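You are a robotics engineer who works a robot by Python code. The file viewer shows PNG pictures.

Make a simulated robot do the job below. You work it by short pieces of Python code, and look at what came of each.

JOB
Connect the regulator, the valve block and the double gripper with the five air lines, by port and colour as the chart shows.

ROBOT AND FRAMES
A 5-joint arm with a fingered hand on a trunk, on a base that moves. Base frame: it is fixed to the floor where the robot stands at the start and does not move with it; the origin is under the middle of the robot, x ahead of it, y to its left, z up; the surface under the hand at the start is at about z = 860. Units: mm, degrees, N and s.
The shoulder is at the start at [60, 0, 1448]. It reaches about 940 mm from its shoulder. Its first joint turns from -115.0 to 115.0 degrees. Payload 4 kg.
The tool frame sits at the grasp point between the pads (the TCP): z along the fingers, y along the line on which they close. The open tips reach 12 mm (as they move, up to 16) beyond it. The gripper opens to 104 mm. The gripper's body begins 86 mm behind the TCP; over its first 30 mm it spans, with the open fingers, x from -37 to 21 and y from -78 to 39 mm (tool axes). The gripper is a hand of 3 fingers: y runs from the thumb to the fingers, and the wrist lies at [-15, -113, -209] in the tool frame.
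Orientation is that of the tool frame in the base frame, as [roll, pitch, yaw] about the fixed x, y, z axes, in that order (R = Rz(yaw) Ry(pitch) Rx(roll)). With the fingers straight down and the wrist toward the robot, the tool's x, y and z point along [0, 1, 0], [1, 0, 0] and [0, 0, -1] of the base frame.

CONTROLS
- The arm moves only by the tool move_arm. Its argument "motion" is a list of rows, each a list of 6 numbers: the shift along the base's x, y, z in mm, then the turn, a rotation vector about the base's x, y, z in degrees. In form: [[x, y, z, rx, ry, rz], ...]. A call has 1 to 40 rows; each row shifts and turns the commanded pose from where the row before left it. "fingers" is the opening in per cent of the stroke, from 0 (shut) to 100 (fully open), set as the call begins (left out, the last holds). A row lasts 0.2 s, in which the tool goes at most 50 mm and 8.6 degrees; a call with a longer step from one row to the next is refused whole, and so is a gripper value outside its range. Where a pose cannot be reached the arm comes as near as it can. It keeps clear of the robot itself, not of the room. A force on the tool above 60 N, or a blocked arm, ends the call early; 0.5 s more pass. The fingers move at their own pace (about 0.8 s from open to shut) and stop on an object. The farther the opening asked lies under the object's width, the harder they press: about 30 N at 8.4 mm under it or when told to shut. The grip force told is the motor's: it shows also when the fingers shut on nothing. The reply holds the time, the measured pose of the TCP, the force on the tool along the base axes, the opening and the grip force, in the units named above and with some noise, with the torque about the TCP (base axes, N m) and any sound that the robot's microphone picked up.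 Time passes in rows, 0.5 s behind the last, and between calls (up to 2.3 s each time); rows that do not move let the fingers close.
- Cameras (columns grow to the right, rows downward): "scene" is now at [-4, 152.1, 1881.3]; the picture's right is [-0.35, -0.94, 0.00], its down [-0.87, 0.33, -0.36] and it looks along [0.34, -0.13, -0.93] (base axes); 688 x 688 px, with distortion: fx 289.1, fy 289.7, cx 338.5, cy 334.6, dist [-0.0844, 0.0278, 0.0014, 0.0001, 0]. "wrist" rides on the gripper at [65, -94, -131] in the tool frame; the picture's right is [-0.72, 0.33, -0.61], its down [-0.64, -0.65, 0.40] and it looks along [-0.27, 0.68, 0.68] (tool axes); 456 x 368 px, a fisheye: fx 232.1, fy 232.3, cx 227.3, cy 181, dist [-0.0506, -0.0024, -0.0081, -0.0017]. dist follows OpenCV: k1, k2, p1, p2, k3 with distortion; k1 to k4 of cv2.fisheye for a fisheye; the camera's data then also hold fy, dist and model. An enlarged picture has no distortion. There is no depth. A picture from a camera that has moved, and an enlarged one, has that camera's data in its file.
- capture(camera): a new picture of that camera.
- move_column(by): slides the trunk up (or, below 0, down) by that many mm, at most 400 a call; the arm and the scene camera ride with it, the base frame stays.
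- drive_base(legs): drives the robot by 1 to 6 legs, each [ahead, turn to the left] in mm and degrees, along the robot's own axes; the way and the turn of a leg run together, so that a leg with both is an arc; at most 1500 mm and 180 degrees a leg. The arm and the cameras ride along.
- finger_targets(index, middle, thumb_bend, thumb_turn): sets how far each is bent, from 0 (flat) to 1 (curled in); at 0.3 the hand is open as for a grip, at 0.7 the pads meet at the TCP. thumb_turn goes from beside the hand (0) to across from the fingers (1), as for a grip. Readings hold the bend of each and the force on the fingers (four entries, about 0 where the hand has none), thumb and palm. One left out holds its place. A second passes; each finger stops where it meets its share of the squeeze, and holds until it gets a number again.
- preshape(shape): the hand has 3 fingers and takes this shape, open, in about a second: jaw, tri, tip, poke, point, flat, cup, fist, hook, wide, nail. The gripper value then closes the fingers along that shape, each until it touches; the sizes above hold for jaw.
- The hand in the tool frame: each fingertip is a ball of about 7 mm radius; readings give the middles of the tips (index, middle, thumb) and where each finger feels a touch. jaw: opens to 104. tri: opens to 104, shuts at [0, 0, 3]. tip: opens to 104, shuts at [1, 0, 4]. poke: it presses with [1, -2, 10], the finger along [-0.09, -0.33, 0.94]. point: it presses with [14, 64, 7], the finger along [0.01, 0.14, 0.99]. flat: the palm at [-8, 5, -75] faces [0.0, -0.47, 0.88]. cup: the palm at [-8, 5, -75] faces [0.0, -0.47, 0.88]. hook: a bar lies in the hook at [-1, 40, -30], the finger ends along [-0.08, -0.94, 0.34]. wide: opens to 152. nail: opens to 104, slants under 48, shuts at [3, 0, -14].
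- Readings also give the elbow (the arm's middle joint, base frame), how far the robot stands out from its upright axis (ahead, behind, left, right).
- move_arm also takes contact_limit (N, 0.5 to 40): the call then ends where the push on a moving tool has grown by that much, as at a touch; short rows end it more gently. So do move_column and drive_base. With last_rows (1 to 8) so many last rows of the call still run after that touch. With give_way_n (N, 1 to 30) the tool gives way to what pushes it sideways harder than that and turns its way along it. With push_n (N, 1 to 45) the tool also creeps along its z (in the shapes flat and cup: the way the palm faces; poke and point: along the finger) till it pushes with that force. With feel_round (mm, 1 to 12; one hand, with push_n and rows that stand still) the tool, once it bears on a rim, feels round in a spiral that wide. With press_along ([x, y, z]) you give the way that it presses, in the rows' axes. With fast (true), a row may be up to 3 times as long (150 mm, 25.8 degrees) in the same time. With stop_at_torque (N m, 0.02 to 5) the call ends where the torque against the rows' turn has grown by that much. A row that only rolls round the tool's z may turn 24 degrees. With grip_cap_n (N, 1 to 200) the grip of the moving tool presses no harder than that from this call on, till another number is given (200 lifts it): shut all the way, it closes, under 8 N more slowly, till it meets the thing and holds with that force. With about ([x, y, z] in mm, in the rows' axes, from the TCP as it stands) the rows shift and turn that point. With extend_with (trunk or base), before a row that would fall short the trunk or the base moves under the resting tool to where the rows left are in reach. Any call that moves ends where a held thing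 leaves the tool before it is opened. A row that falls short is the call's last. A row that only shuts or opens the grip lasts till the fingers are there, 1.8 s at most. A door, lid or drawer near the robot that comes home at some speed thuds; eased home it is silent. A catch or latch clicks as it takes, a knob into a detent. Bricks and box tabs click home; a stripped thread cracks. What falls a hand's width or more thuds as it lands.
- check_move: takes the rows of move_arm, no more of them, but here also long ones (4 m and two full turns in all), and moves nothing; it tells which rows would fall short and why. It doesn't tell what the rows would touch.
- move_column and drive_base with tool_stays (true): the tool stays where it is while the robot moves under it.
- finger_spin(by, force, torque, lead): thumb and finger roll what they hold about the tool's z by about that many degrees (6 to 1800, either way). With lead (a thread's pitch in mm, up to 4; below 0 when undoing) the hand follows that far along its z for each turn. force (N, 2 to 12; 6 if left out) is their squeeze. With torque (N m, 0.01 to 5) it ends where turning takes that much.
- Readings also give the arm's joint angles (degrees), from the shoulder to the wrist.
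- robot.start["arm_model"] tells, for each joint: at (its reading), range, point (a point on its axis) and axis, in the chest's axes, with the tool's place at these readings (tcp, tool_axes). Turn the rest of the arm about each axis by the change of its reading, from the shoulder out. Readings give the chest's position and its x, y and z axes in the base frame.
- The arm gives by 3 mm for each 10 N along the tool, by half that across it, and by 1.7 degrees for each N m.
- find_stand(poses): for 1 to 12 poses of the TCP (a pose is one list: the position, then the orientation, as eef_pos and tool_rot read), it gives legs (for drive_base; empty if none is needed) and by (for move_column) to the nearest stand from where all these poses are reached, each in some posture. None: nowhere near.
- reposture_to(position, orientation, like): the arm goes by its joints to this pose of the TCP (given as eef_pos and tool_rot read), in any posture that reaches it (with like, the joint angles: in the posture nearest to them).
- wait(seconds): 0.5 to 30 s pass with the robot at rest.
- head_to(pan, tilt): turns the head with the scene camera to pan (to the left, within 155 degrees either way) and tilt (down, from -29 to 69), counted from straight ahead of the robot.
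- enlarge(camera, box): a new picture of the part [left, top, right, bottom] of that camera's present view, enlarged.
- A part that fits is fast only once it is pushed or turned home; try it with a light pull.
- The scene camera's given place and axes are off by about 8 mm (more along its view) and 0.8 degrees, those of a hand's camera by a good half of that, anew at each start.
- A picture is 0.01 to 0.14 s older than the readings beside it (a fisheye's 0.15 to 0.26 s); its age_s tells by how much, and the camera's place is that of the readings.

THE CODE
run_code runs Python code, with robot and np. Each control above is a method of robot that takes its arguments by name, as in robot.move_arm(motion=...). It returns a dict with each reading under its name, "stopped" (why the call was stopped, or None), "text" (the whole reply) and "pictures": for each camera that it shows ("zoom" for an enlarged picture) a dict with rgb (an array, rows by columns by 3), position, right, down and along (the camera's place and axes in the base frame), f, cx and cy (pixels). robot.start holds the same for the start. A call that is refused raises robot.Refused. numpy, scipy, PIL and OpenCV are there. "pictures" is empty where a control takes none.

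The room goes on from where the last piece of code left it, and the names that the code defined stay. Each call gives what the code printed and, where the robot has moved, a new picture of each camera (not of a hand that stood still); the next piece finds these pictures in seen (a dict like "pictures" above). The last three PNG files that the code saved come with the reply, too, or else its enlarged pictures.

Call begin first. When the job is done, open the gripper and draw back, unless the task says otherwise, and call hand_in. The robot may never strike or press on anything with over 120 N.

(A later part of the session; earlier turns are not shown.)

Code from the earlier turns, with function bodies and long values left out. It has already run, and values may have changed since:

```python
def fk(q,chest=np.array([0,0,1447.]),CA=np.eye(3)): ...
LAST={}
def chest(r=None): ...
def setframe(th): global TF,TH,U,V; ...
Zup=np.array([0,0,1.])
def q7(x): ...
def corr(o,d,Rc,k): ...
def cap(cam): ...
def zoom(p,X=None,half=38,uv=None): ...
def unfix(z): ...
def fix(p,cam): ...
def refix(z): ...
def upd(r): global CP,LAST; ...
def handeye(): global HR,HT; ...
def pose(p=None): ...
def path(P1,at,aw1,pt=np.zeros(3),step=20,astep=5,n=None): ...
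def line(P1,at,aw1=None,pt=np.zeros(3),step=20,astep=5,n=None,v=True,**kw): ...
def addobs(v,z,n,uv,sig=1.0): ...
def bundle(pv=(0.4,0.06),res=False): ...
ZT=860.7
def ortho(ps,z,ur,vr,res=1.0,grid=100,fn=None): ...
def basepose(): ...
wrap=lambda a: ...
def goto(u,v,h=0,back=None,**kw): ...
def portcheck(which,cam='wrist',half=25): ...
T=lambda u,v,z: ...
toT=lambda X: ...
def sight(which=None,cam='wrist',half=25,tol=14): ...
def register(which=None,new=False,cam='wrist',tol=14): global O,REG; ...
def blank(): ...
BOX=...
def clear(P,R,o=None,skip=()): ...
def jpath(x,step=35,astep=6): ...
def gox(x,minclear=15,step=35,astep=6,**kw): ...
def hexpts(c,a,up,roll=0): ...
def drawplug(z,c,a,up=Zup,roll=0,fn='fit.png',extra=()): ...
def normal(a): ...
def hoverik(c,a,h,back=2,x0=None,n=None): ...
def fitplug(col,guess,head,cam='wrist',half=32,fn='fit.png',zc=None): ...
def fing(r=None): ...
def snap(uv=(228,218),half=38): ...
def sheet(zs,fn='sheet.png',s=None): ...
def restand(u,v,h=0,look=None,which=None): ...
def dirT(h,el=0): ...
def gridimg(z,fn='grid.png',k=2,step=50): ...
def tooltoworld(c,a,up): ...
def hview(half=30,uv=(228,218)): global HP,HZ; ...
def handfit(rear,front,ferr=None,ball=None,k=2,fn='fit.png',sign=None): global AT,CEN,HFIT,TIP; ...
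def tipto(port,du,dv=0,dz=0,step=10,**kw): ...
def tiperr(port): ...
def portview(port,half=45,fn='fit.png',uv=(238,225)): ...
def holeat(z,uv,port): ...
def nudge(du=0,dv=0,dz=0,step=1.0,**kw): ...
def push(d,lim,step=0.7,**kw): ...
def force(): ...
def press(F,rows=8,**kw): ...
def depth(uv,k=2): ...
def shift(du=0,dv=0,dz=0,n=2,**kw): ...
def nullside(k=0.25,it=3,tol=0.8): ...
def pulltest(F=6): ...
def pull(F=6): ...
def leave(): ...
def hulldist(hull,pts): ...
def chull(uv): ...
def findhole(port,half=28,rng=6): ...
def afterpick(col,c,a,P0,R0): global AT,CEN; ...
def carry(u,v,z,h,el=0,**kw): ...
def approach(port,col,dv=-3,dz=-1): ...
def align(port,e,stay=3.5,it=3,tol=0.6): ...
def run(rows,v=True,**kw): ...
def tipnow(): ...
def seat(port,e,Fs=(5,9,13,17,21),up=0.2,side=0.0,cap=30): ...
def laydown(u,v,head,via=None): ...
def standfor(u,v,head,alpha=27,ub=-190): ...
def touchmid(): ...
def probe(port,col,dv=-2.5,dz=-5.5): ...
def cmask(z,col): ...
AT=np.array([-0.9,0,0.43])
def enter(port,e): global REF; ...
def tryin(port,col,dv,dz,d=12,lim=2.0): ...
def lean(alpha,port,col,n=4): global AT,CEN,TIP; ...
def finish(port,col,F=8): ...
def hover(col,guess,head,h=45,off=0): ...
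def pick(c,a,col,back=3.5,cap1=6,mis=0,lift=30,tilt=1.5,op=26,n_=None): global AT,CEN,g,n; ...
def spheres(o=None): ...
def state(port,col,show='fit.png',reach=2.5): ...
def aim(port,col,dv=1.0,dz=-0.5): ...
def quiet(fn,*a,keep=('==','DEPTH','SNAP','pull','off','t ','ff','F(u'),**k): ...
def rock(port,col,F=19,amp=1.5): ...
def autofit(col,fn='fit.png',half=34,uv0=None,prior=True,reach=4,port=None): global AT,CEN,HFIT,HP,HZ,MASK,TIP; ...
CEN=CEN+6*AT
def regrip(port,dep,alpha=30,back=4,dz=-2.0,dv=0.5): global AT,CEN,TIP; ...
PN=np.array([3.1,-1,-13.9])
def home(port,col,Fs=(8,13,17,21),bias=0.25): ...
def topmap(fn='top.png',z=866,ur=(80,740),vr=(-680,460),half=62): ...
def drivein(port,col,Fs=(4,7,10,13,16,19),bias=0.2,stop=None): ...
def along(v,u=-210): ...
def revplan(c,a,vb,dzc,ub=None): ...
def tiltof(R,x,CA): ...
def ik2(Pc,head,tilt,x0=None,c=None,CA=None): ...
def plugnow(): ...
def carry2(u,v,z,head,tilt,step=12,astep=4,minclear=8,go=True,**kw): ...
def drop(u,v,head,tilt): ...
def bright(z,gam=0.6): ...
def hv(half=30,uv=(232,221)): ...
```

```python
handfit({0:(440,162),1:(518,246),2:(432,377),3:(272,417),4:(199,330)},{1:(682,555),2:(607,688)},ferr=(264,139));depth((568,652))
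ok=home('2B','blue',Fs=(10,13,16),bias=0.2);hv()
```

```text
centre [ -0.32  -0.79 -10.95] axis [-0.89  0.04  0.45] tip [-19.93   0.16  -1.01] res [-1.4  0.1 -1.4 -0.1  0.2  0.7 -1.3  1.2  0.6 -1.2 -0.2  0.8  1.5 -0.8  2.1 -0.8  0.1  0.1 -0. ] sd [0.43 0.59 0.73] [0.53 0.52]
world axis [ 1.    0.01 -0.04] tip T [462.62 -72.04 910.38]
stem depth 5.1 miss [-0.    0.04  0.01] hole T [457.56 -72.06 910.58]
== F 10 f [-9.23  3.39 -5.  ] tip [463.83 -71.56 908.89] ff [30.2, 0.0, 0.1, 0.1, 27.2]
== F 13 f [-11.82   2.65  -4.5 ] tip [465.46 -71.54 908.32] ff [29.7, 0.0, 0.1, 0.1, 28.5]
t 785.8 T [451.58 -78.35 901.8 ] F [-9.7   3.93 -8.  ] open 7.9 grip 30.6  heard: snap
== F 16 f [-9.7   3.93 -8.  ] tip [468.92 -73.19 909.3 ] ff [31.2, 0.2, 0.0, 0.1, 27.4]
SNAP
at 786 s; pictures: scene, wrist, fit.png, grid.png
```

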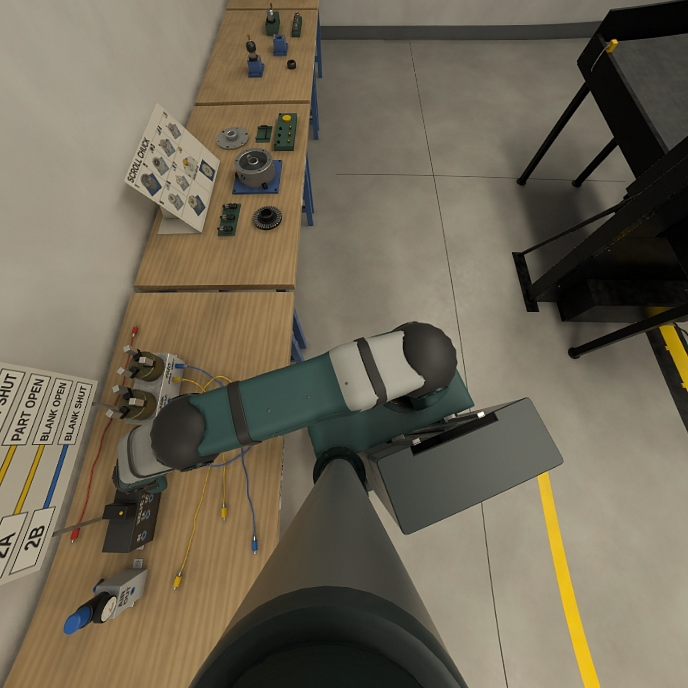

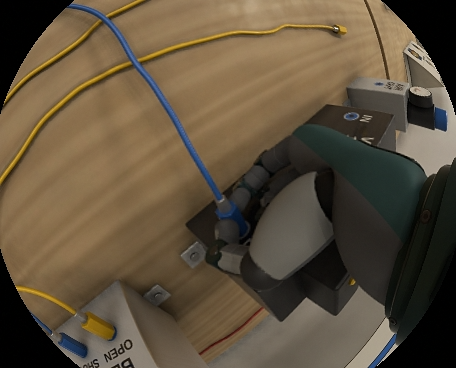

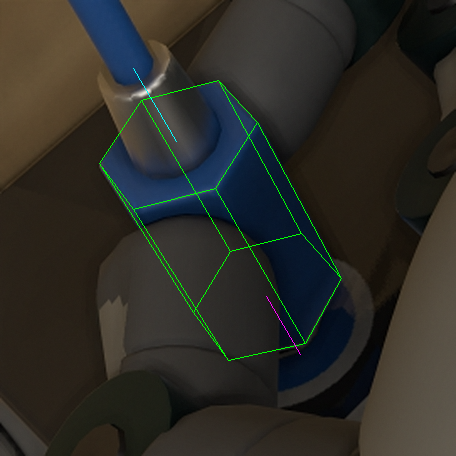

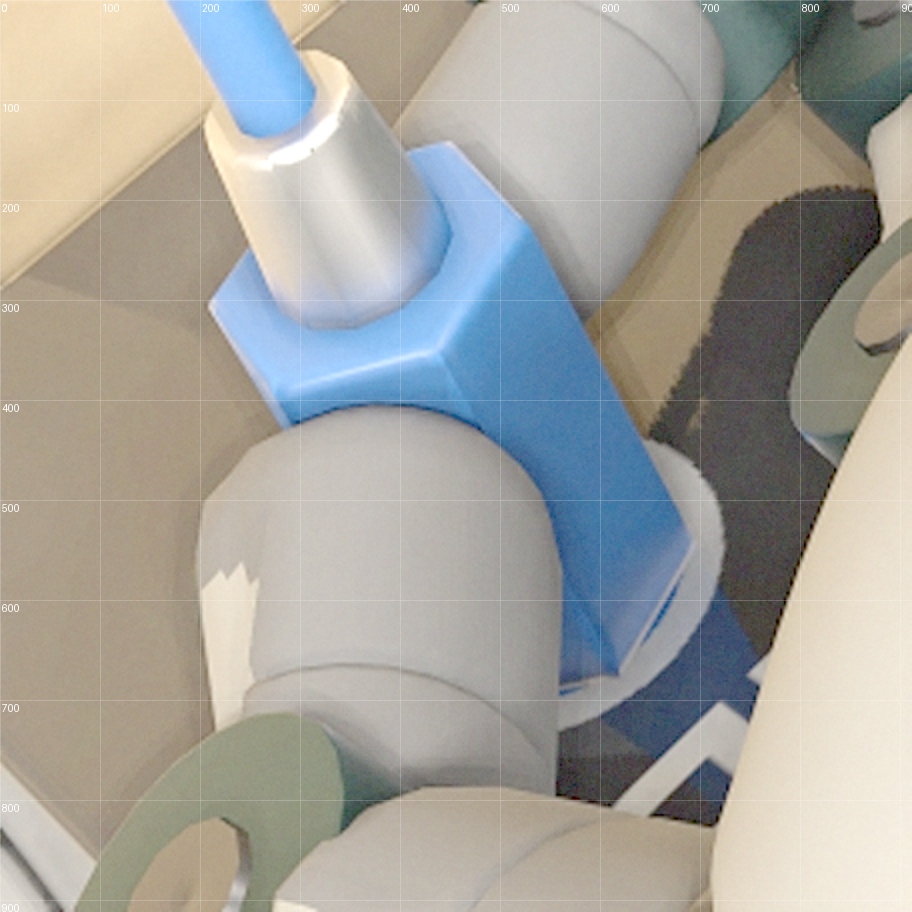

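```python
def finish2(port,F=8):
    run([[0]*6]*10,push_n=1,press_along=(U+.25*Zup).tolist(),v=False);nullside(k=0.3,it=3,tol=1.2);t0=tipnow()
    r=run([[0]*6]*10,push_n=F,press_along=(-U).tolist(),v=False);print('pull',np.array(r['contact_force'])@TF,r['finger forces'][:5],'moved',tipnow()-t0)
    z1=bright(snap((232,221),30),.8)
    run([[0]*6]*9,push_n=1,press_along=(-U).tolist(),v=False)
    run([[0]*6]*4,fingers=26,v=False);shift(-2,0,0,n=1,v=False);upd(robot.wait(seconds=.5));force()
    sheet([z1,bright(snap((232,221),30),.8)],'fit.png')
finish2('2B');leave()
```

```text
F(u,v,z) [ 0.07  0.88 -5.05] ff [26.2, 0.0, 0.0, 0.0, 28.6, 0.0]
F(u,v,z) [ 0.54  0.49 -1.08] ff [16.4, 0.1, 0.0, 0.0, 15.1, 0.0]
pull [ 8.78 -2.02 -2.8 ] [24.2, 0.1, 0.1, 0.1, 26.4] moved [ 0.71 -0.48  1.76]
F(u,v,z) [-0.29 -0.07  0.15] ff [0.0, 0.0, 0.1, 0.1, 0.0, 0.1]
t 801.7 T [ 381.51  -57.12 1003.2 ] F [-0.62  0.38  0.8 ] open 27.4 grip 0.1
at 802 s; pictures: scene, wrist, fit.png
```

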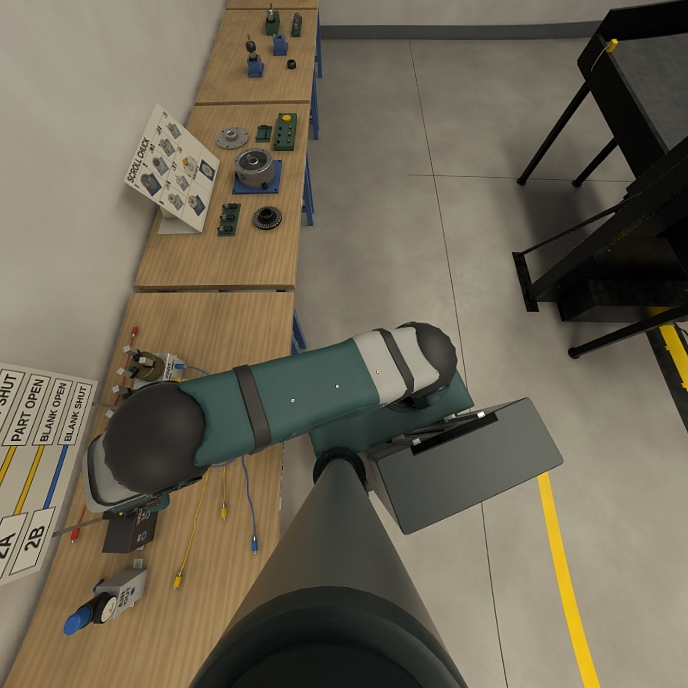

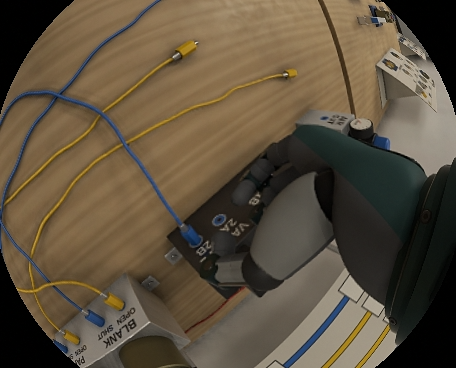

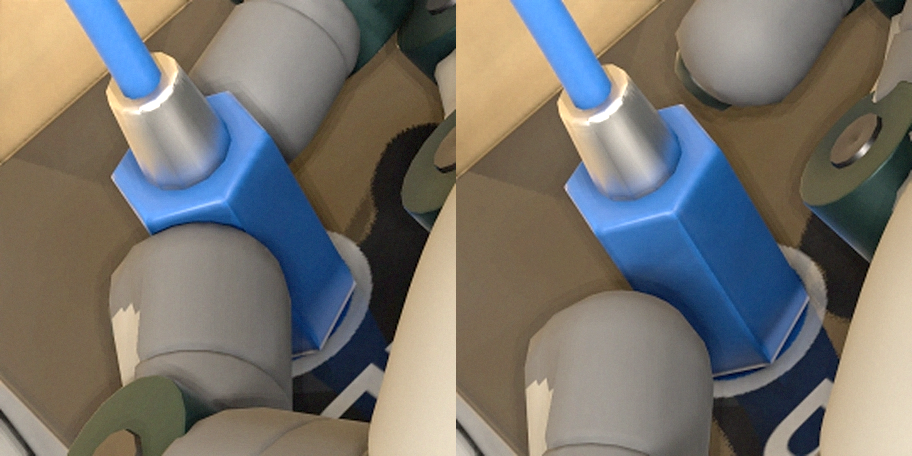

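```python
BOX['p2B']=(422,457,-81,-65,903,919)
P,R=pose();line(P-40*U+20*Zup,AT,None,step=20,v=False)
gox([-45,50,118,-35,0],v=False);topmap()
```

```text
at 808 s; pictures: scene, wrist, top.png
```

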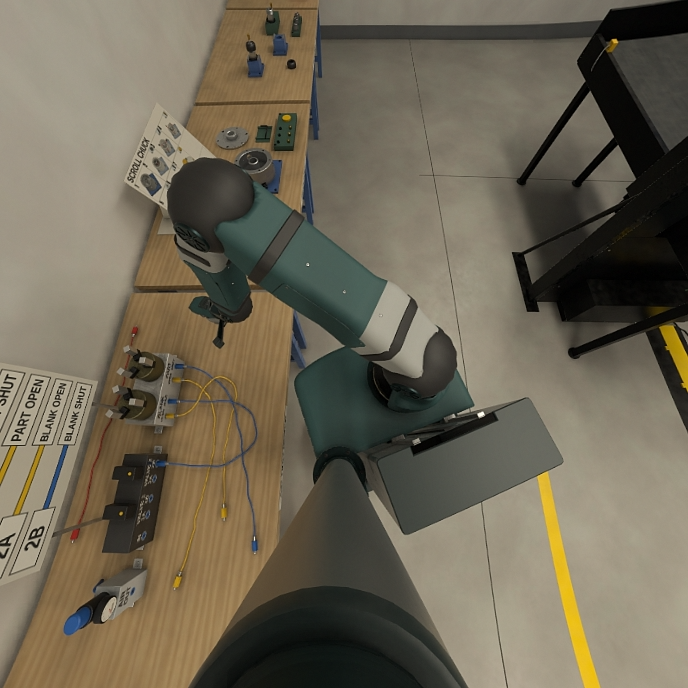

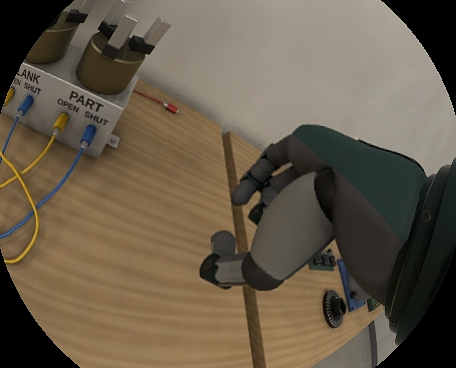

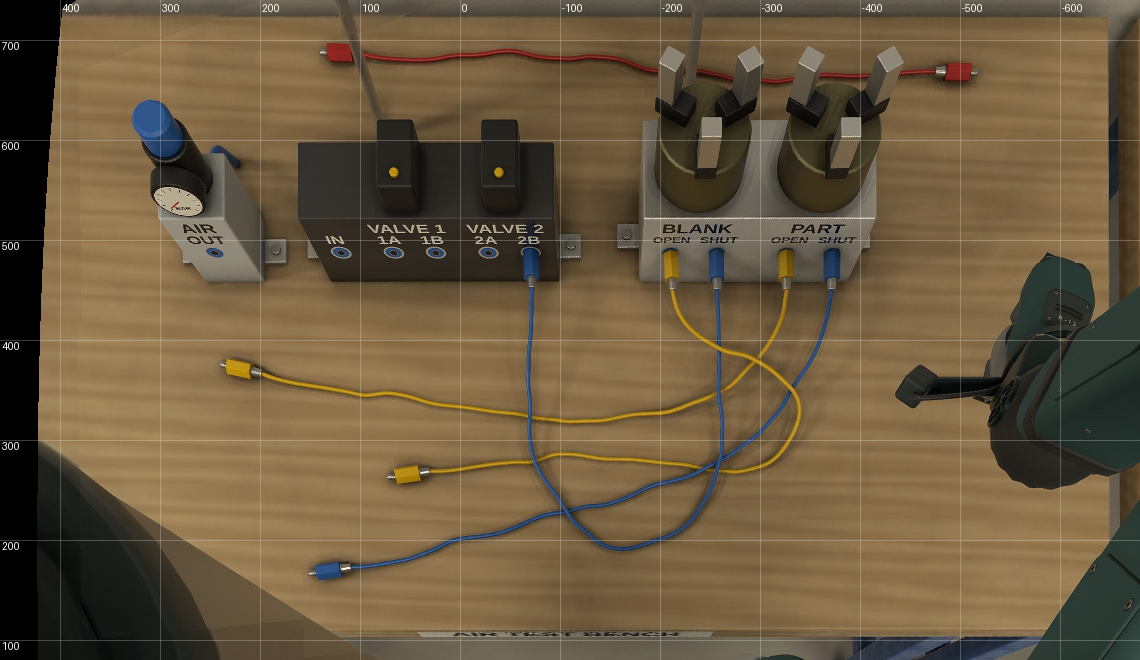

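```python
gox([-100,52,118,-35,0],v=False)
c,a=hover('yellow',(264,50),95,45)
ok=pick(c,a,'yellow',back=1.5,tilt=1)
print(plugnow())
```

```text
yellow u,v,head [260.51  58.08  97.75] rms 4.67
alpha 20.8 clear (137.4, 'valve', 5)
   ff [0.0, 3.9, 0.0, 0.0, 0.0, 0.1] tips [[2.1, 20.6, -13.5], [-9.5, -3.9, -47.6], [2.1, -22.0, -14.8]] touch [None, [-11.5, 3.6, -24.2], None] bend [0.71, 0.93, 0.5, 1.0]
err [ 0.88 -0.04  2.72] axis [0.93 0.   0.36]
   ff [5.8, 0.0, 0.0, 0.1, 6.6, 0.0] tips [[2.5, 11.9, -14.7], [-8.9, -4.1, -55.3], [3.0, -14.1, -14.9]] touch [[2.1, 6.8, -12.0], None, [2.3, -9.5, -11.8]] bend [0.74, 0.98, 0.5, 1.0]
   ff [6.1, 0.1, 0.1, 0.0, 5.8, 0.0] tips [[3.0, 10.0, -12.8], [-9.1, -2.6, -57.7], [3.0, -14.1, -14.9]] touch [[1.2, 5.5, -9.1], None, [3.0, -9.2, -11.0]] bend [0.74, 1.0, 0.5, 1.0]
fit c [ -0.59  -1.97 -11.05] a [0.91 0.07 0.41] alpha 24.4 cost 25.3 141 world [-0.06  1.   -0.06] pinch 9.2
(array([258.6 ,  56.39, 892.91]), np.float64(93.67605803903739), np.float64(-3.2816924426923157), np.float64(42.60161320159355))
at 823 s; pictures: scene, wrist, fit.png, fit2.png
```

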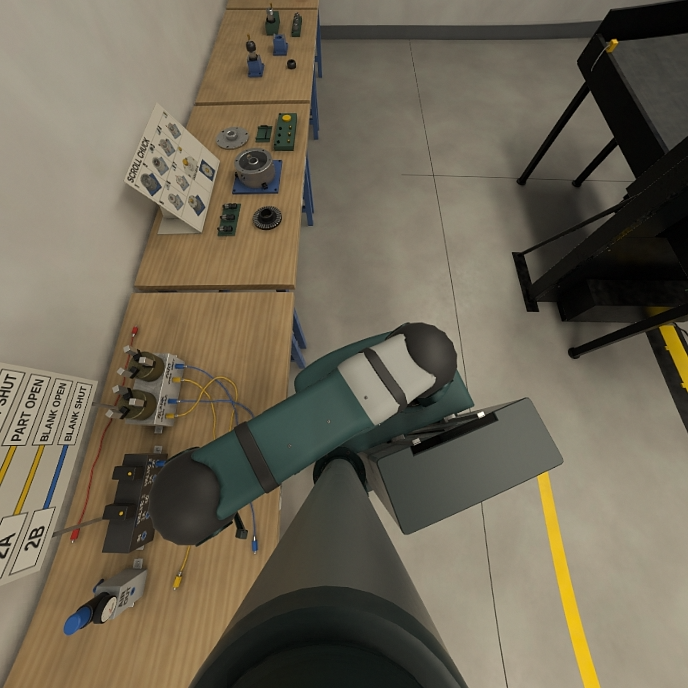

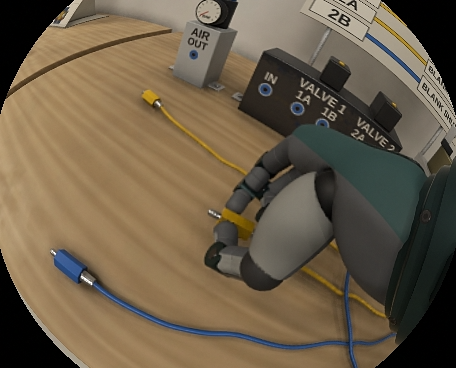

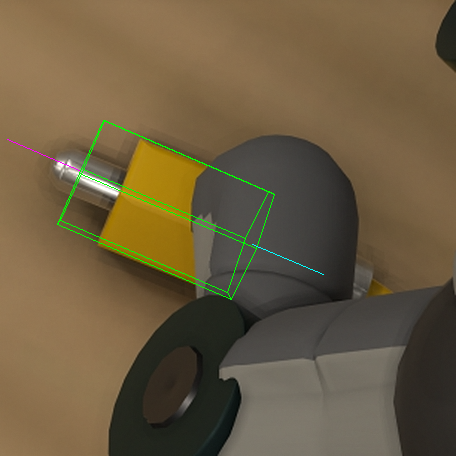

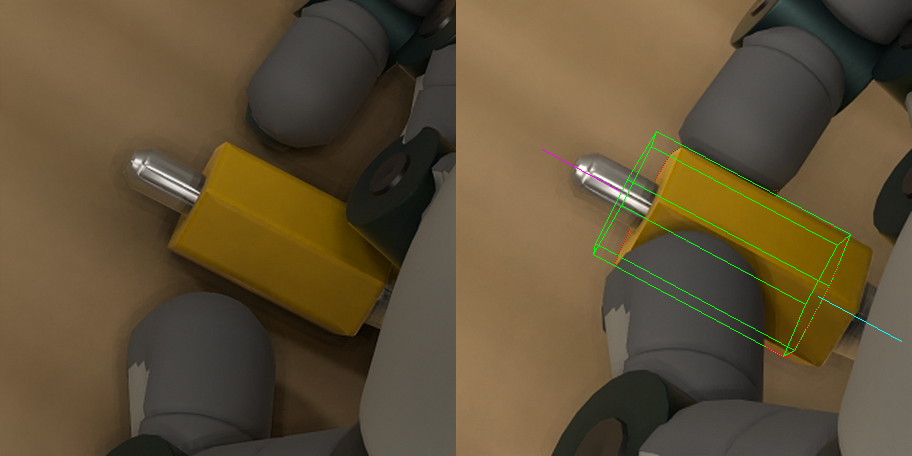

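```python
CEN=CEN-2.5*AT;autofit('yellow',fn='fit.png')
carry2(255,120,ZT+45,75,20)
carry2(295,135,ZT+45,20,8);fing()
carry2(345,85,ZT+45,-35,4)
carry2(372,25,ZT+40,-50,0);fing();print(plugnow(),LAST['joint angles'])
upd(robot.wait(seconds=.5));autofit('yellow',fn='fit2.png');print(plugnow())
```

```text
fit c [ -3.18  -2.22 -12.23] a [ 0.96 -0.02  0.29] alpha 16.7 cost 5.6 157 world [-0.16  0.98  0.08] pinch 6.5
x [-107.5   70.9   85.2    3.8   63.2] el 3.3 clear (30.2, 'table', 0) open (31.7, 'table', 0)
x [-107.5   76.1   69.6   26.3  119.5] el -5.0 clear (27.1, 'table', 3) open (21.0, 'table', 3)
   ff [3.8, 0.0, 0.0, 0.0, 3.3, 0.0] tips [[4.5, 10.8, -13.1], [-9.2, -3.5, -54.8], [3.0, -14.1, -14.9]] touch [[1.8, 5.7, -10.6], None, [4.0, -8.5, -9.7]] bend [0.74, 0.97, 0.5, 1.0]
x [-103.6   78.5   63.3   34.3  171. ] el -11.2 clear (25.8, 'table', 3) open (20.0, 'table', 3)
Traceback (most recent call last):
  File "code133", line 6, in <module>
    carry2(372,25,ZT+40,-50,0);fing();print(plugnow(),LAST['joint angles'])
    ~~~~~~^^^^^^^^^^^^^^^^^^^^
  File "code116", line 21, in carry2
    if e>.5: raise Exception(f'IK2 {i}/{n} {e:.1f} {x}')
             ^^^^^^^^^^^^^^^^^^^^^^^^^^^^^^^^^^^^^^^^^^^
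Exception: IK2 1/6 3.4 [-102.55   79.06   62.1    35.79  171.5 ]
at 831 s; pictures: scene, wrist, fit.png
```

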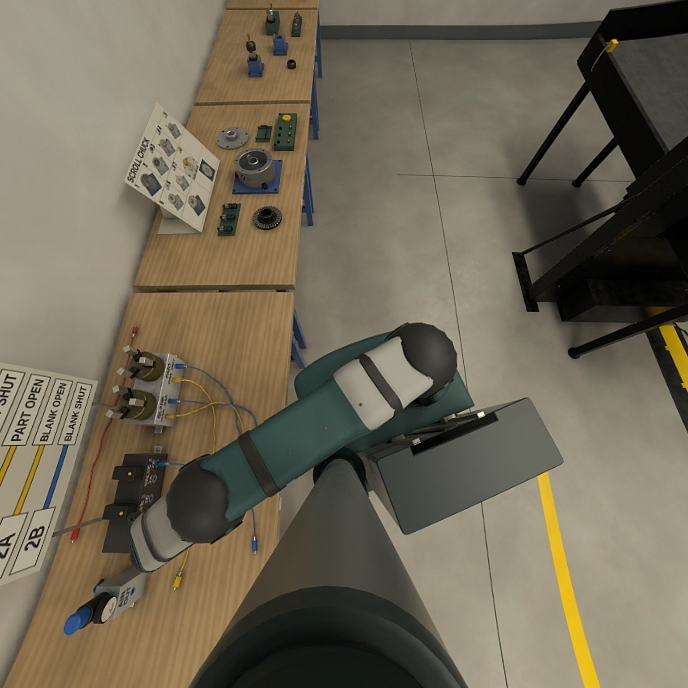

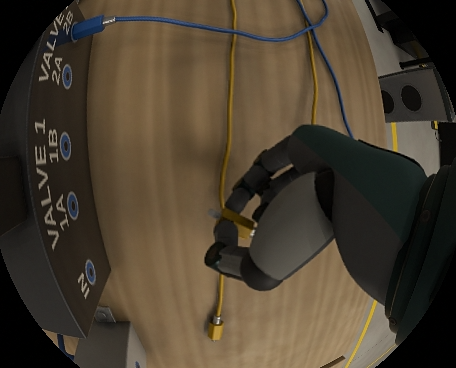

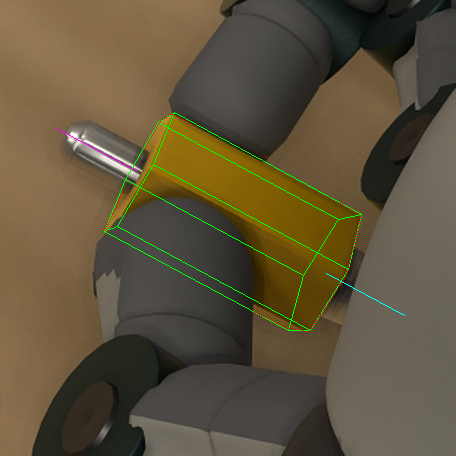

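```python
autofit('yellow',fn='fit2.png');print(plugnow())
h0=plugnow()[1]
carry2(372,20,ZT+40,h0-5,0);fing()
def drop(u,v,head,tilt,extra=3.0):
    """lower the held plug till it or the lower finger is just over the table, open and lift"""
    z=ZT+30
    x,e=ik2(T(u,v,z),head,tilt);P,R=fk(q7(x),*chest());s=spheres(27);X=P+s[:,:3]@R.T
    dz=min((X[:,2]-s[:,3]).min()-ZT-extra,z-ZT-8.5);z-=dz;cl=clear(P-dz*Zup,R,27,skip=('table',));print('centre height',round(z-ZT,1),cl)
    assert cl[0]>10
    carry2(u,v,z+8,head,tilt,step=6,minclear=1)
    r=carry2(u,v,z,head,tilt,step=1.5,minclear=-1,contact_limit=2.5);fing()
    run([[0]*6]*5,fingers=24,v=False);fing()
    P,R=pose();rows=[[0,0,8,0,0,0]]*6;run(rows,v=False);upd(robot.wait(seconds=.5))
drop(374,12,h0-6,0)
c,a=fitplug('yellow',(374,12),-30)
topmap()
```

```text
fit c [  1.87  -5.83 -18.53] a [ 0.97 -0.1   0.2 ] alpha 11.7 cost 162.5 119 world [ 0.81 -0.58 -0.08] pinch 9.5
(array([348.08,  81.15, 911.68]), np.float64(-35.261253599887596), np.float64(-4.625133670102001), np.float64(3.906839892664564))
x [-97.7  80.9  59.8  39.4 170. ] el -5.9 clear (15.9, 'table', 3) open (10.3, 'table', 3)
   ff [3.2, 0.1, 0.1, 0.1, 2.8, 0.0] tips [[4.5, 10.8, -13.1], [-9.2, -3.5, -54.8], [3.0, -14.1, -14.9]] touch [[2.0, 6.2, -10.0], None, [3.9, -8.9, -11.0]] bend [0.74, 0.97, 0.5, 1.0]
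centre height 32.7 (37.9, 'sol2', 18)
x [-96.9  80.5  60.5  39.  170.3] el -5.9 clear (16.6, 'table', 3) open (11.0, 'table', 3)
x [-96.9  81.8  59.3  38.9 170.3] el -5.9 clear (8.6, 'table', 3) open (3.0, 'table', 3)
   ff [3.2, 0.1, 0.0, 0.0, 2.6, 0.0] tips [[4.5, 10.8, -13.1], [-9.2, -3.5, -54.8], [3.0, -14.1, -14.9]] touch [[2.3, 5.7, -9.9], None, [3.6, -8.9, -10.2]] bend [0.74, 0.97, 0.5, 1.0]
   ff [0.0, 0.0, 0.0, 0.0, 0.0, 0.0] tips [[2.4, 20.2, -13.1], [-8.1, -3.5, -47.5], [2.9, -20.8, -15.6]] touch None bend [0.71, 0.93, 0.5, 1.0]
yellow u,v,head [387.67  37.     0.94] rms 3.18
at 839 s; pictures: scene, wrist, fit2.png, fit.png, top.png
```

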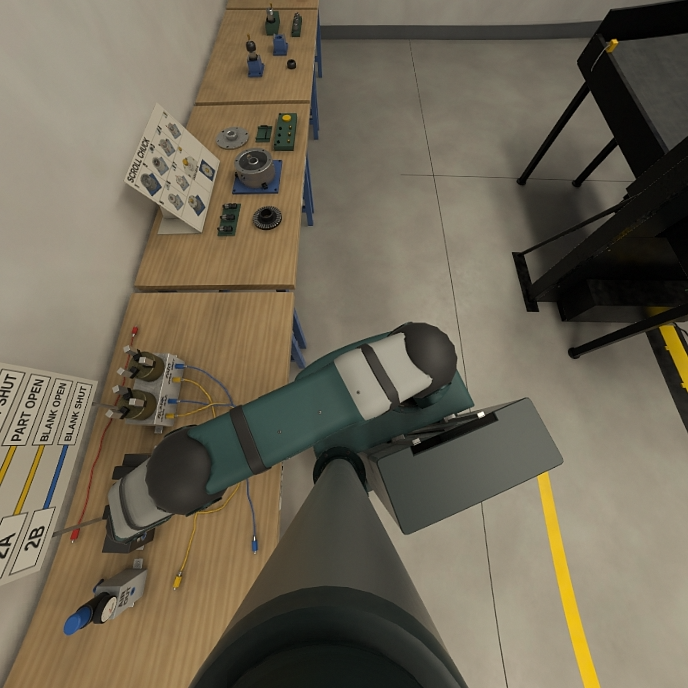

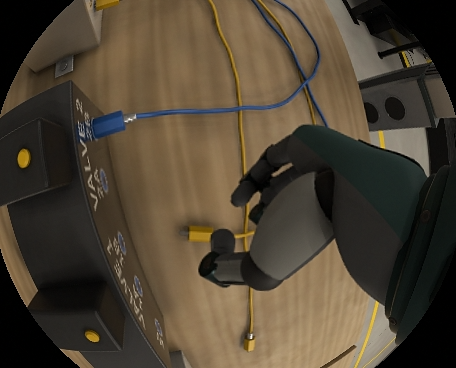

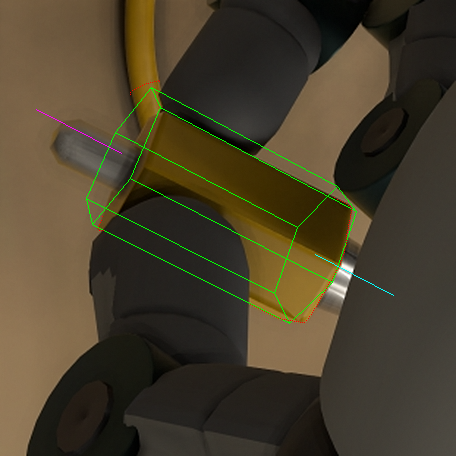

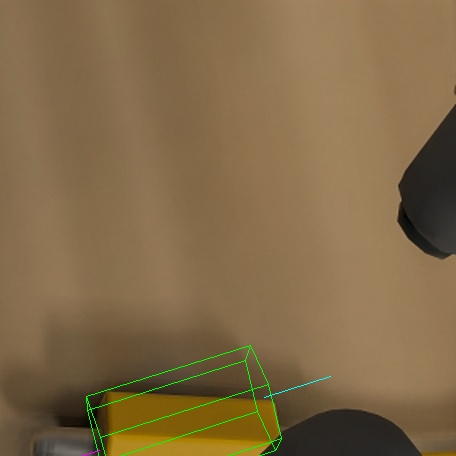

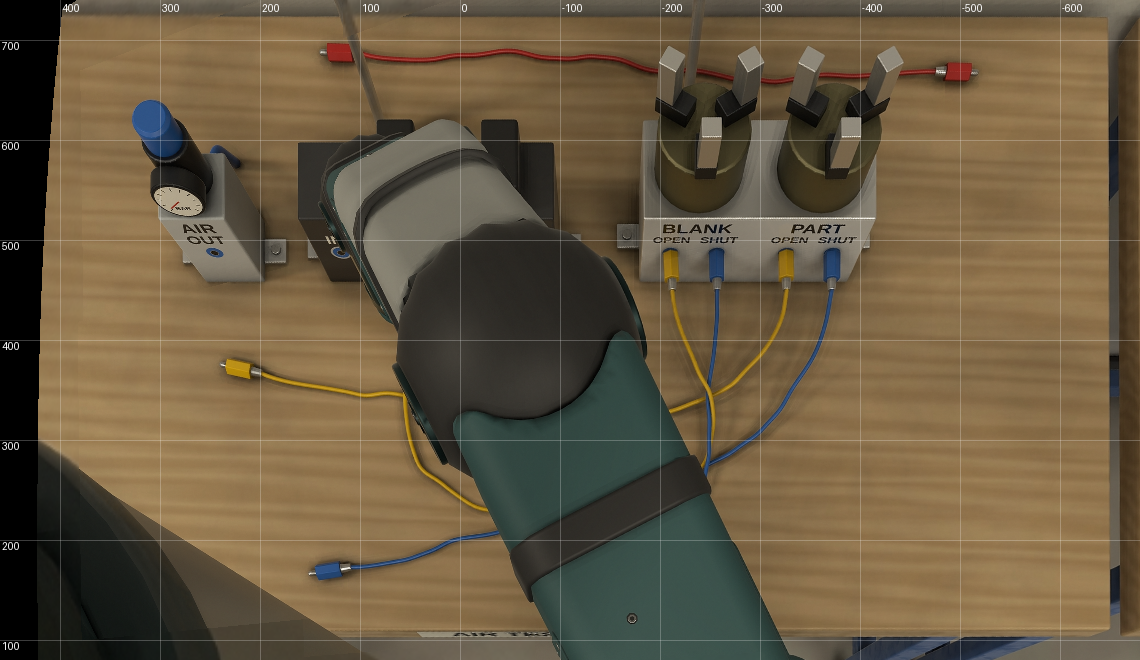

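```python
run([[0,0,12,0,0,0]]*4,v=False)
gox([-100,52,118,-35,0],v=False)
r=upd(robot.drive_base(legs=[[0,-14],[205,0],[0,24]]));print(r['stopped'],np.round(basepose(),1))
gox([-85,52,100,-35,0],v=False)
r=upd(robot.move_column(by=-60));print(toT(pose()[0]),clear(*pose()))
upd(robot.wait(seconds=.5))
register(['AIR','IN','1A','1B','2A'],new=True,tol=22)
print(np.round(basepose(),1));blank()
```

```text
None [-182.9 -414.1  -59.4]
[ 457.31 -158.16 1036.33] (35.0, 'jback', 6)
before [('AIR', [-0.1, -0.6]), ('IN', [-0.2, -0.9]), ('1A', [-0.3, -0.9]), ('1B', [-0.3, -0.9]), ('2A', [-0.4, -0.9])]
shift [-0.3  -1.31 -0.07] res [0.03 0.12 0.09 0.03 0.15]
[-181.7 -413.7  -59.4]
at 855 s; pictures: scene, wrist, blank.png
```

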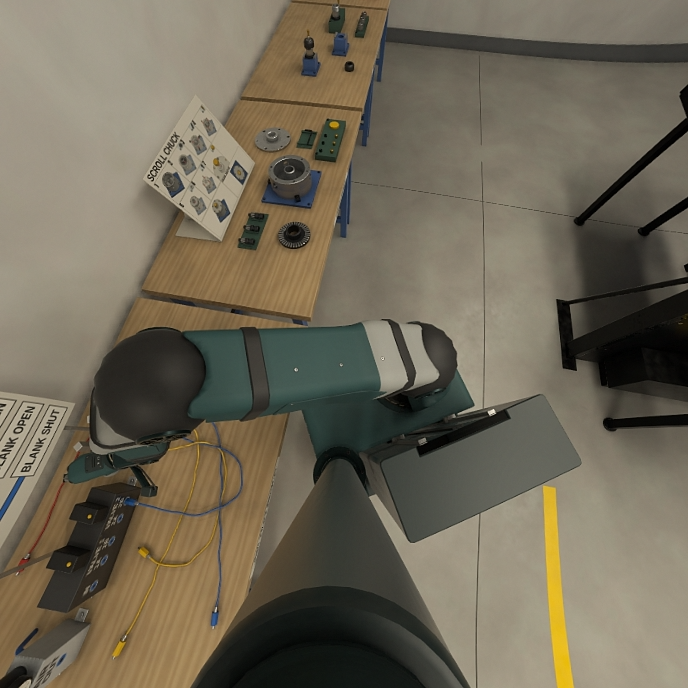

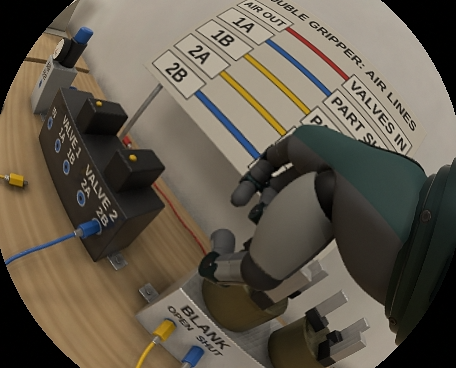

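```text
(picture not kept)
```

```python
gox([-95,50,108,-35,0],v=False);print(toT(pose()[0]))
c,a=hover('yellow',(388,45),-15,45)
```

```text
[ 351.89  -87.26 1007.  ]
yellow u,v,head [390.95  41.8  -21.35] rms 0.59
alpha 21.1 clear (40.0, 'valve', 6)
at 859 s; pictures: scene, wrist, fit.png
```

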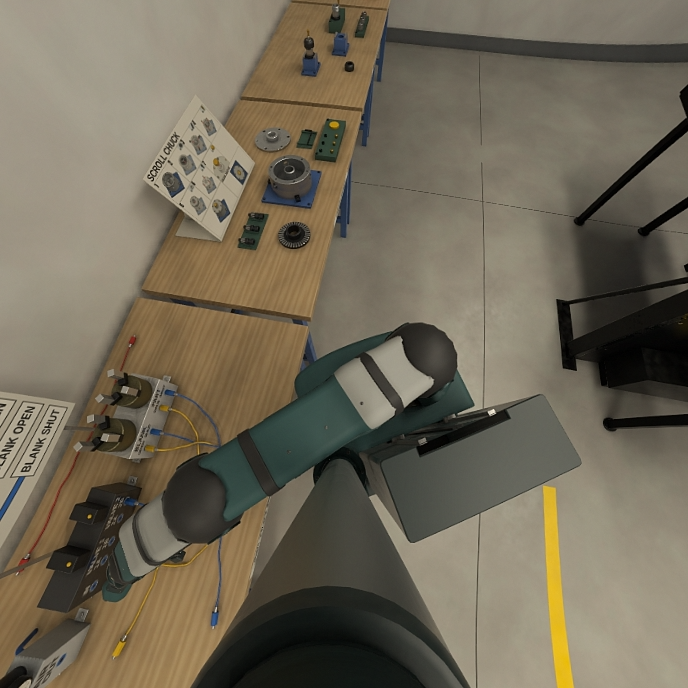

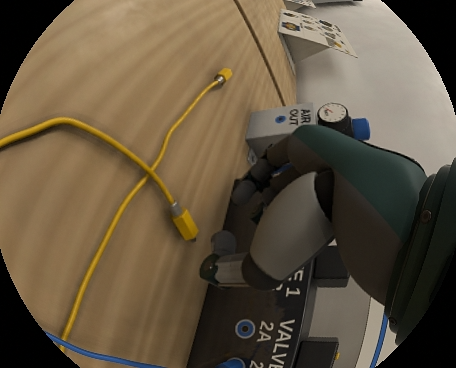

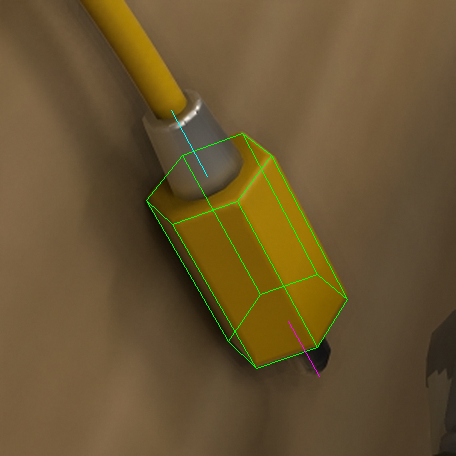

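```python
cY=toT(c)
run([[0,0,10,0,0,0]]*2,v=False)
r=upd(robot.drive_base(legs=[[-90,0]]));print(r['stopped'],np.round(basepose(),1))
c,a=hover('yellow',cY[:2],-21,45)
portcheck(['2A','AIR'])
ok=pick(c,a,'yellow',back=3.5,tilt=1)
```

```text
None [-228.7 -336.3  -59.3]
yellow u,v,head [389.95  40.57 -19.33] rms 0.55
alpha 30.5 clear (46.9, 'valve', 6)
2A dv,dz [ 0.64 -0.33]
AIR dv,dz [ 0.8  -0.07]
   ff [0.7, 0.1, 0.0, 0.0, 2.5, 0.0] tips [[1.9, 21.1, -13.5], [-9.0, -3.8, -47.4], [1.6, -21.3, -14.9]] touch [[6.2, 17.4, -7.9], None, [6.8, -16.8, -8.3]] bend [0.71, 0.93, 0.5, 1.0]
err [-2.23 -0.59  0.86] axis [-0.86 -0.    0.52]
   ff [6.0, 0.0, 0.0, 0.0, 8.0, 0.1] tips [[2.6, 11.6, -13.8], [-8.9, -3.0, -58.3], [3.2, -13.8, -15.0]] touch [[3.2, 6.5, -13.7], None, [4.8, -9.3, -12.3]] bend [0.74, 1.0, 0.5, 1.0]
   ff [3.4, 0.0, 0.0, 0.1, 3.2, 0.0] tips [[2.6, 11.7, -14.2], [-8.8, -3.6, -53.7], [3.2, -13.8, -15.0]] touch [[2.7, 6.2, -14.5], None, [4.4, -7.4, -11.4]] bend [0.74, 0.98, 0.5, 1.0]
fit c [ -0.49  -1.43 -11.99] a [-0.87 -0.06  0.49] alpha 29.2 cost 4.6 185 world [ 0.92 -0.38  0.03] pinch 16.6
at 873 s; pictures: scene, wrist, fit.png, fit2.png
```

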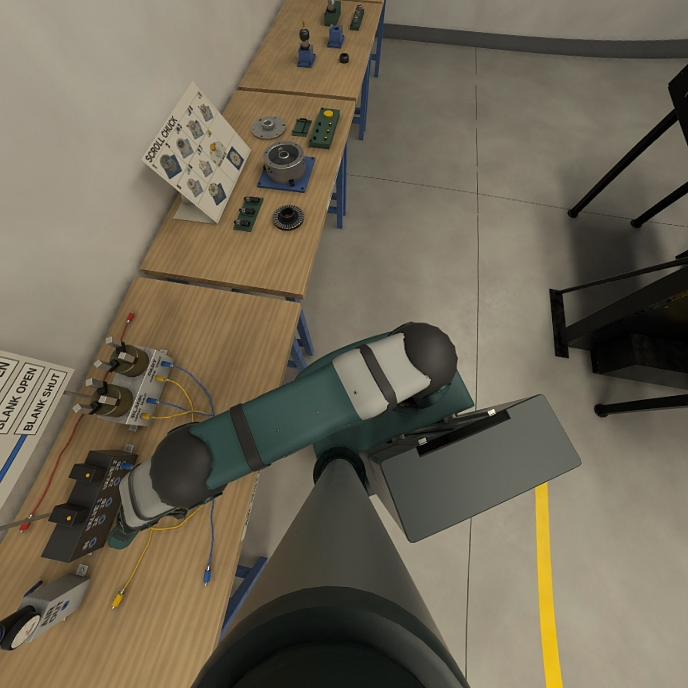

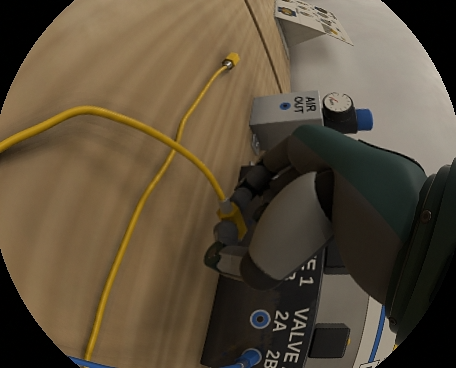

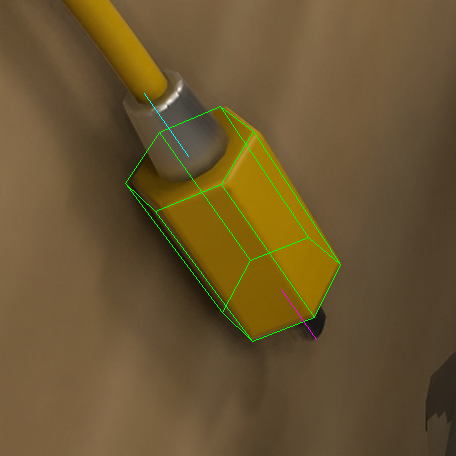

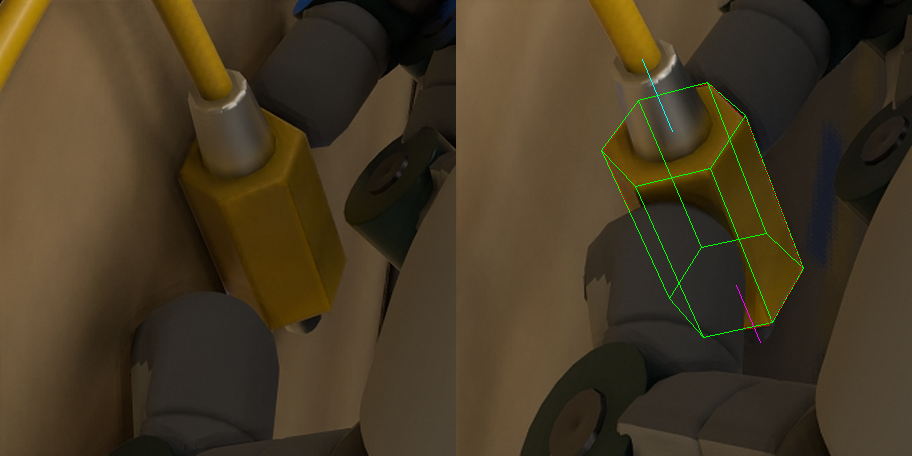

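```python
carry(388,20,917,-5);carry(392,-30,917,0);upd(robot.wait(seconds=.5));fing()
autofit('yellow',port='2A',fn=None)
aim('2A','yellow');hv()
```

```text
ff [3.1, 0.0, 0.1, 0.0, 3.0, 0.1] tips [[2.6, 11.7, -14.2], [-8.8, -3.6, -53.7], [3.2, -13.8, -15.0]] touch [[3.0, 7.1, -15.1], None, [4.2, -7.5, -12.1]] bend [0.74, 0.98, 0.5, 1.0]
fit c [ -0.63  -1.35 -11.84] a [-0.87 -0.1   0.48] alpha 28.6 cost 5.0 162 world [ 1.   -0.04  0.03] pinch 16.6
seated q [-90.39  86.69  33.22  37.88 -79.72] 0.01 clear (3.3, 'valve', 9) y axis [-0.1   0.86 -0.5 ]
fit c [ -0.39  -1.7  -12.29] a [-0.87 -0.09  0.48] alpha 28.9 cost 4.9 189 world [ 1.    0.   -0.01] pinch 16.8
fit c [ -0.42  -1.68 -12.25] a [-0.88 -0.1   0.47] alpha 28.1 cost 6.5 186 world [1.   0.   0.02] pinch 16.6
hole-model [ 1.9 -0.3] score 20.3 hole-tip [ 5.65  1.74 -0.16]
t 884.0 T [444.52 -33.66 900.16] F [-1.67  0.35  0.1 ] open 10.8 grip 3.4 STOP stopped in row 16: the force on the tool changed by as much as was ask
F(u,v,z) [-1.38 -0.14  0.16] ff [2.9, 0.0, 0.0, 0.1, 3.6, 0.0]
fit c [  0.05  -1.51 -12.31] a [-0.89 -0.23  0.39] alpha 22.7 cost 7.1 149 world [ 0.99 -0.07  0.16] pinch 15.1
hole-model [1.9 2.9] score 19.2 hole-tip [-2.82  0.35 -1.65]
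DEPTH 3.9 miss [ 0.   -0.34 -0.16] axis [ 0.99 -0.07  0.16] tip u - face 2.8
at 885 s; pictures: scene, wrist, fit.png, grid.png
```

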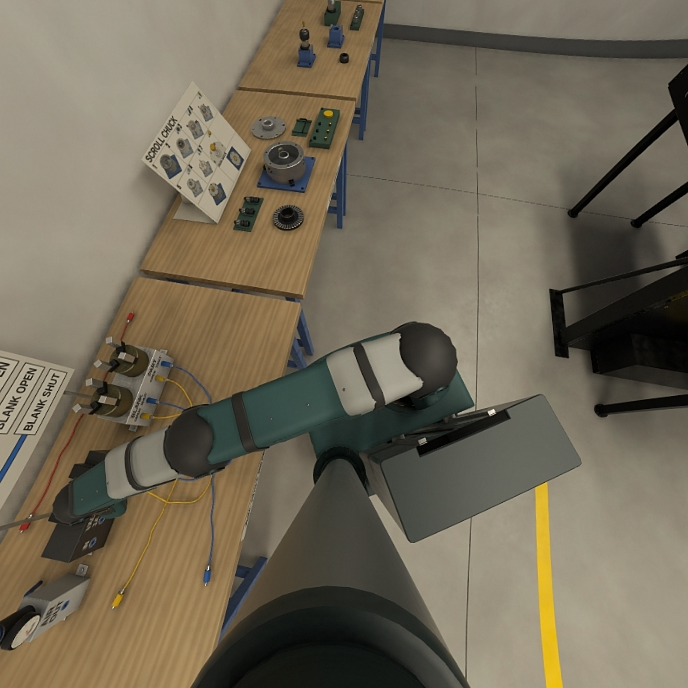

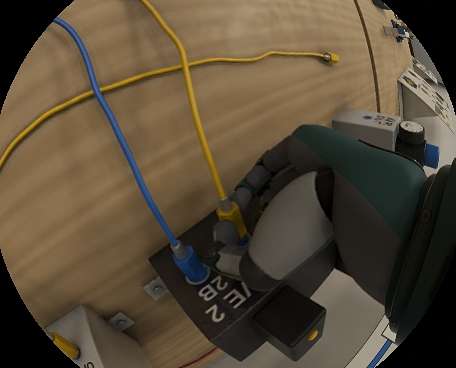

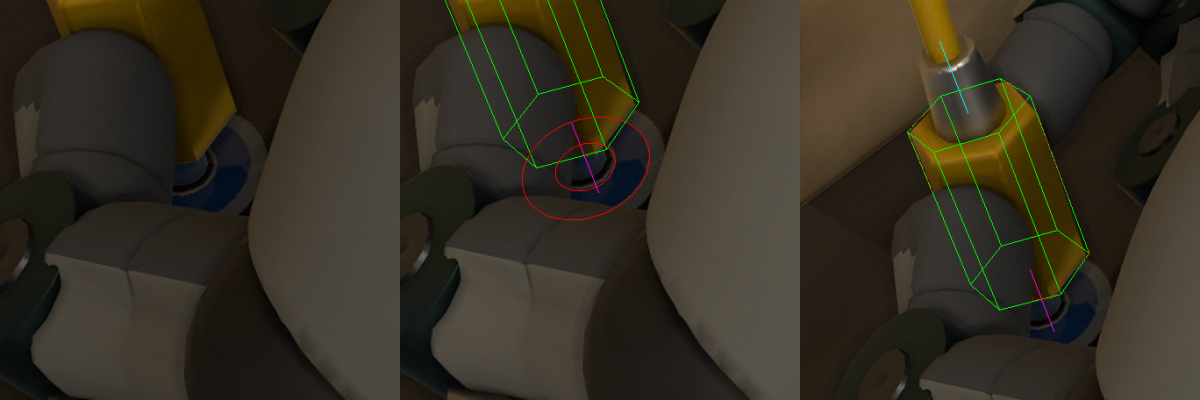

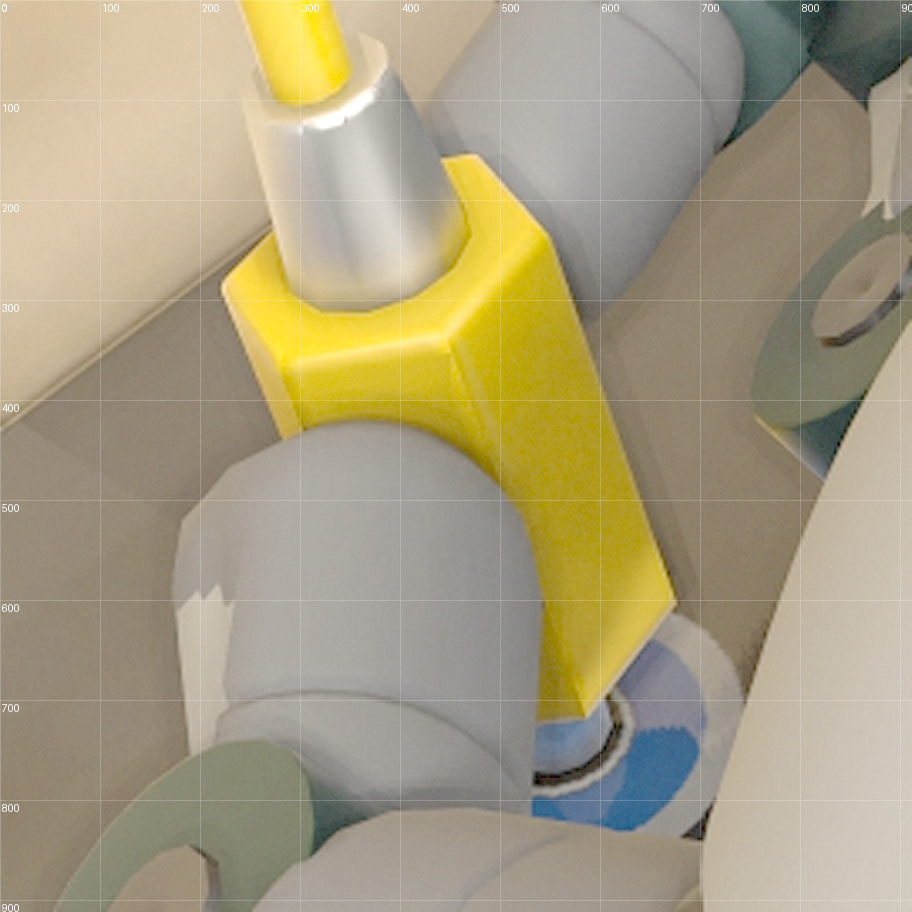

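```python
handfit({0:(476,154),1:(550,240),2:(448,343),3:(287,366),4:(221,287)},{1:(677,604),2:(586,716)},ferr=(314,76))
depth((560,731))
```

```text
centre [  0.02  -1.67 -12.25] axis [-0.87 -0.12  0.48] tip [-19.09  -4.3   -1.66] res [ 1.3  0.7 -1.2 -4.2  0.9 -0.5 -2.8  1.2  0.8 -1.  -1.2 -0.   0.8  0.8  1.5  2.9 -0.5  0.2 -0.2] sd [0.39 0.54 0.66] [0.56 0.55]
world axis [ 1.   -0.02  0.02] tip T [460.71 -30.39 912.45]
stem depth 2.8 miss [0.   0.02 0.01] hole T [457.93 -30.31 912.41]
at 885 s; pictures: fit.png
```

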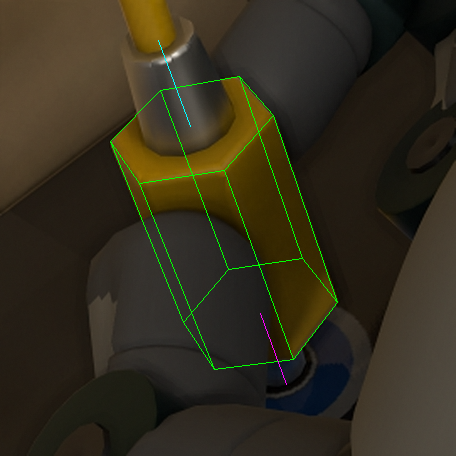

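```python
ok=home('2A','yellow',Fs=(4,7),bias=0.15);hv()
```

```text
== F 4 f [-3.23 -1.18 -1.4 ] tip [460.86 -32.67 910.84] ff [14.6, 0.0, 0.0, 0.0, 15.7]
== F 7 f [-7.67  0.04 -2.6 ] tip [463.8  -31.29 911.33] ff [20.4, 0.0, 0.0, 0.0, 20.6]
at 890 s; pictures: scene, wrist, grid.png
```

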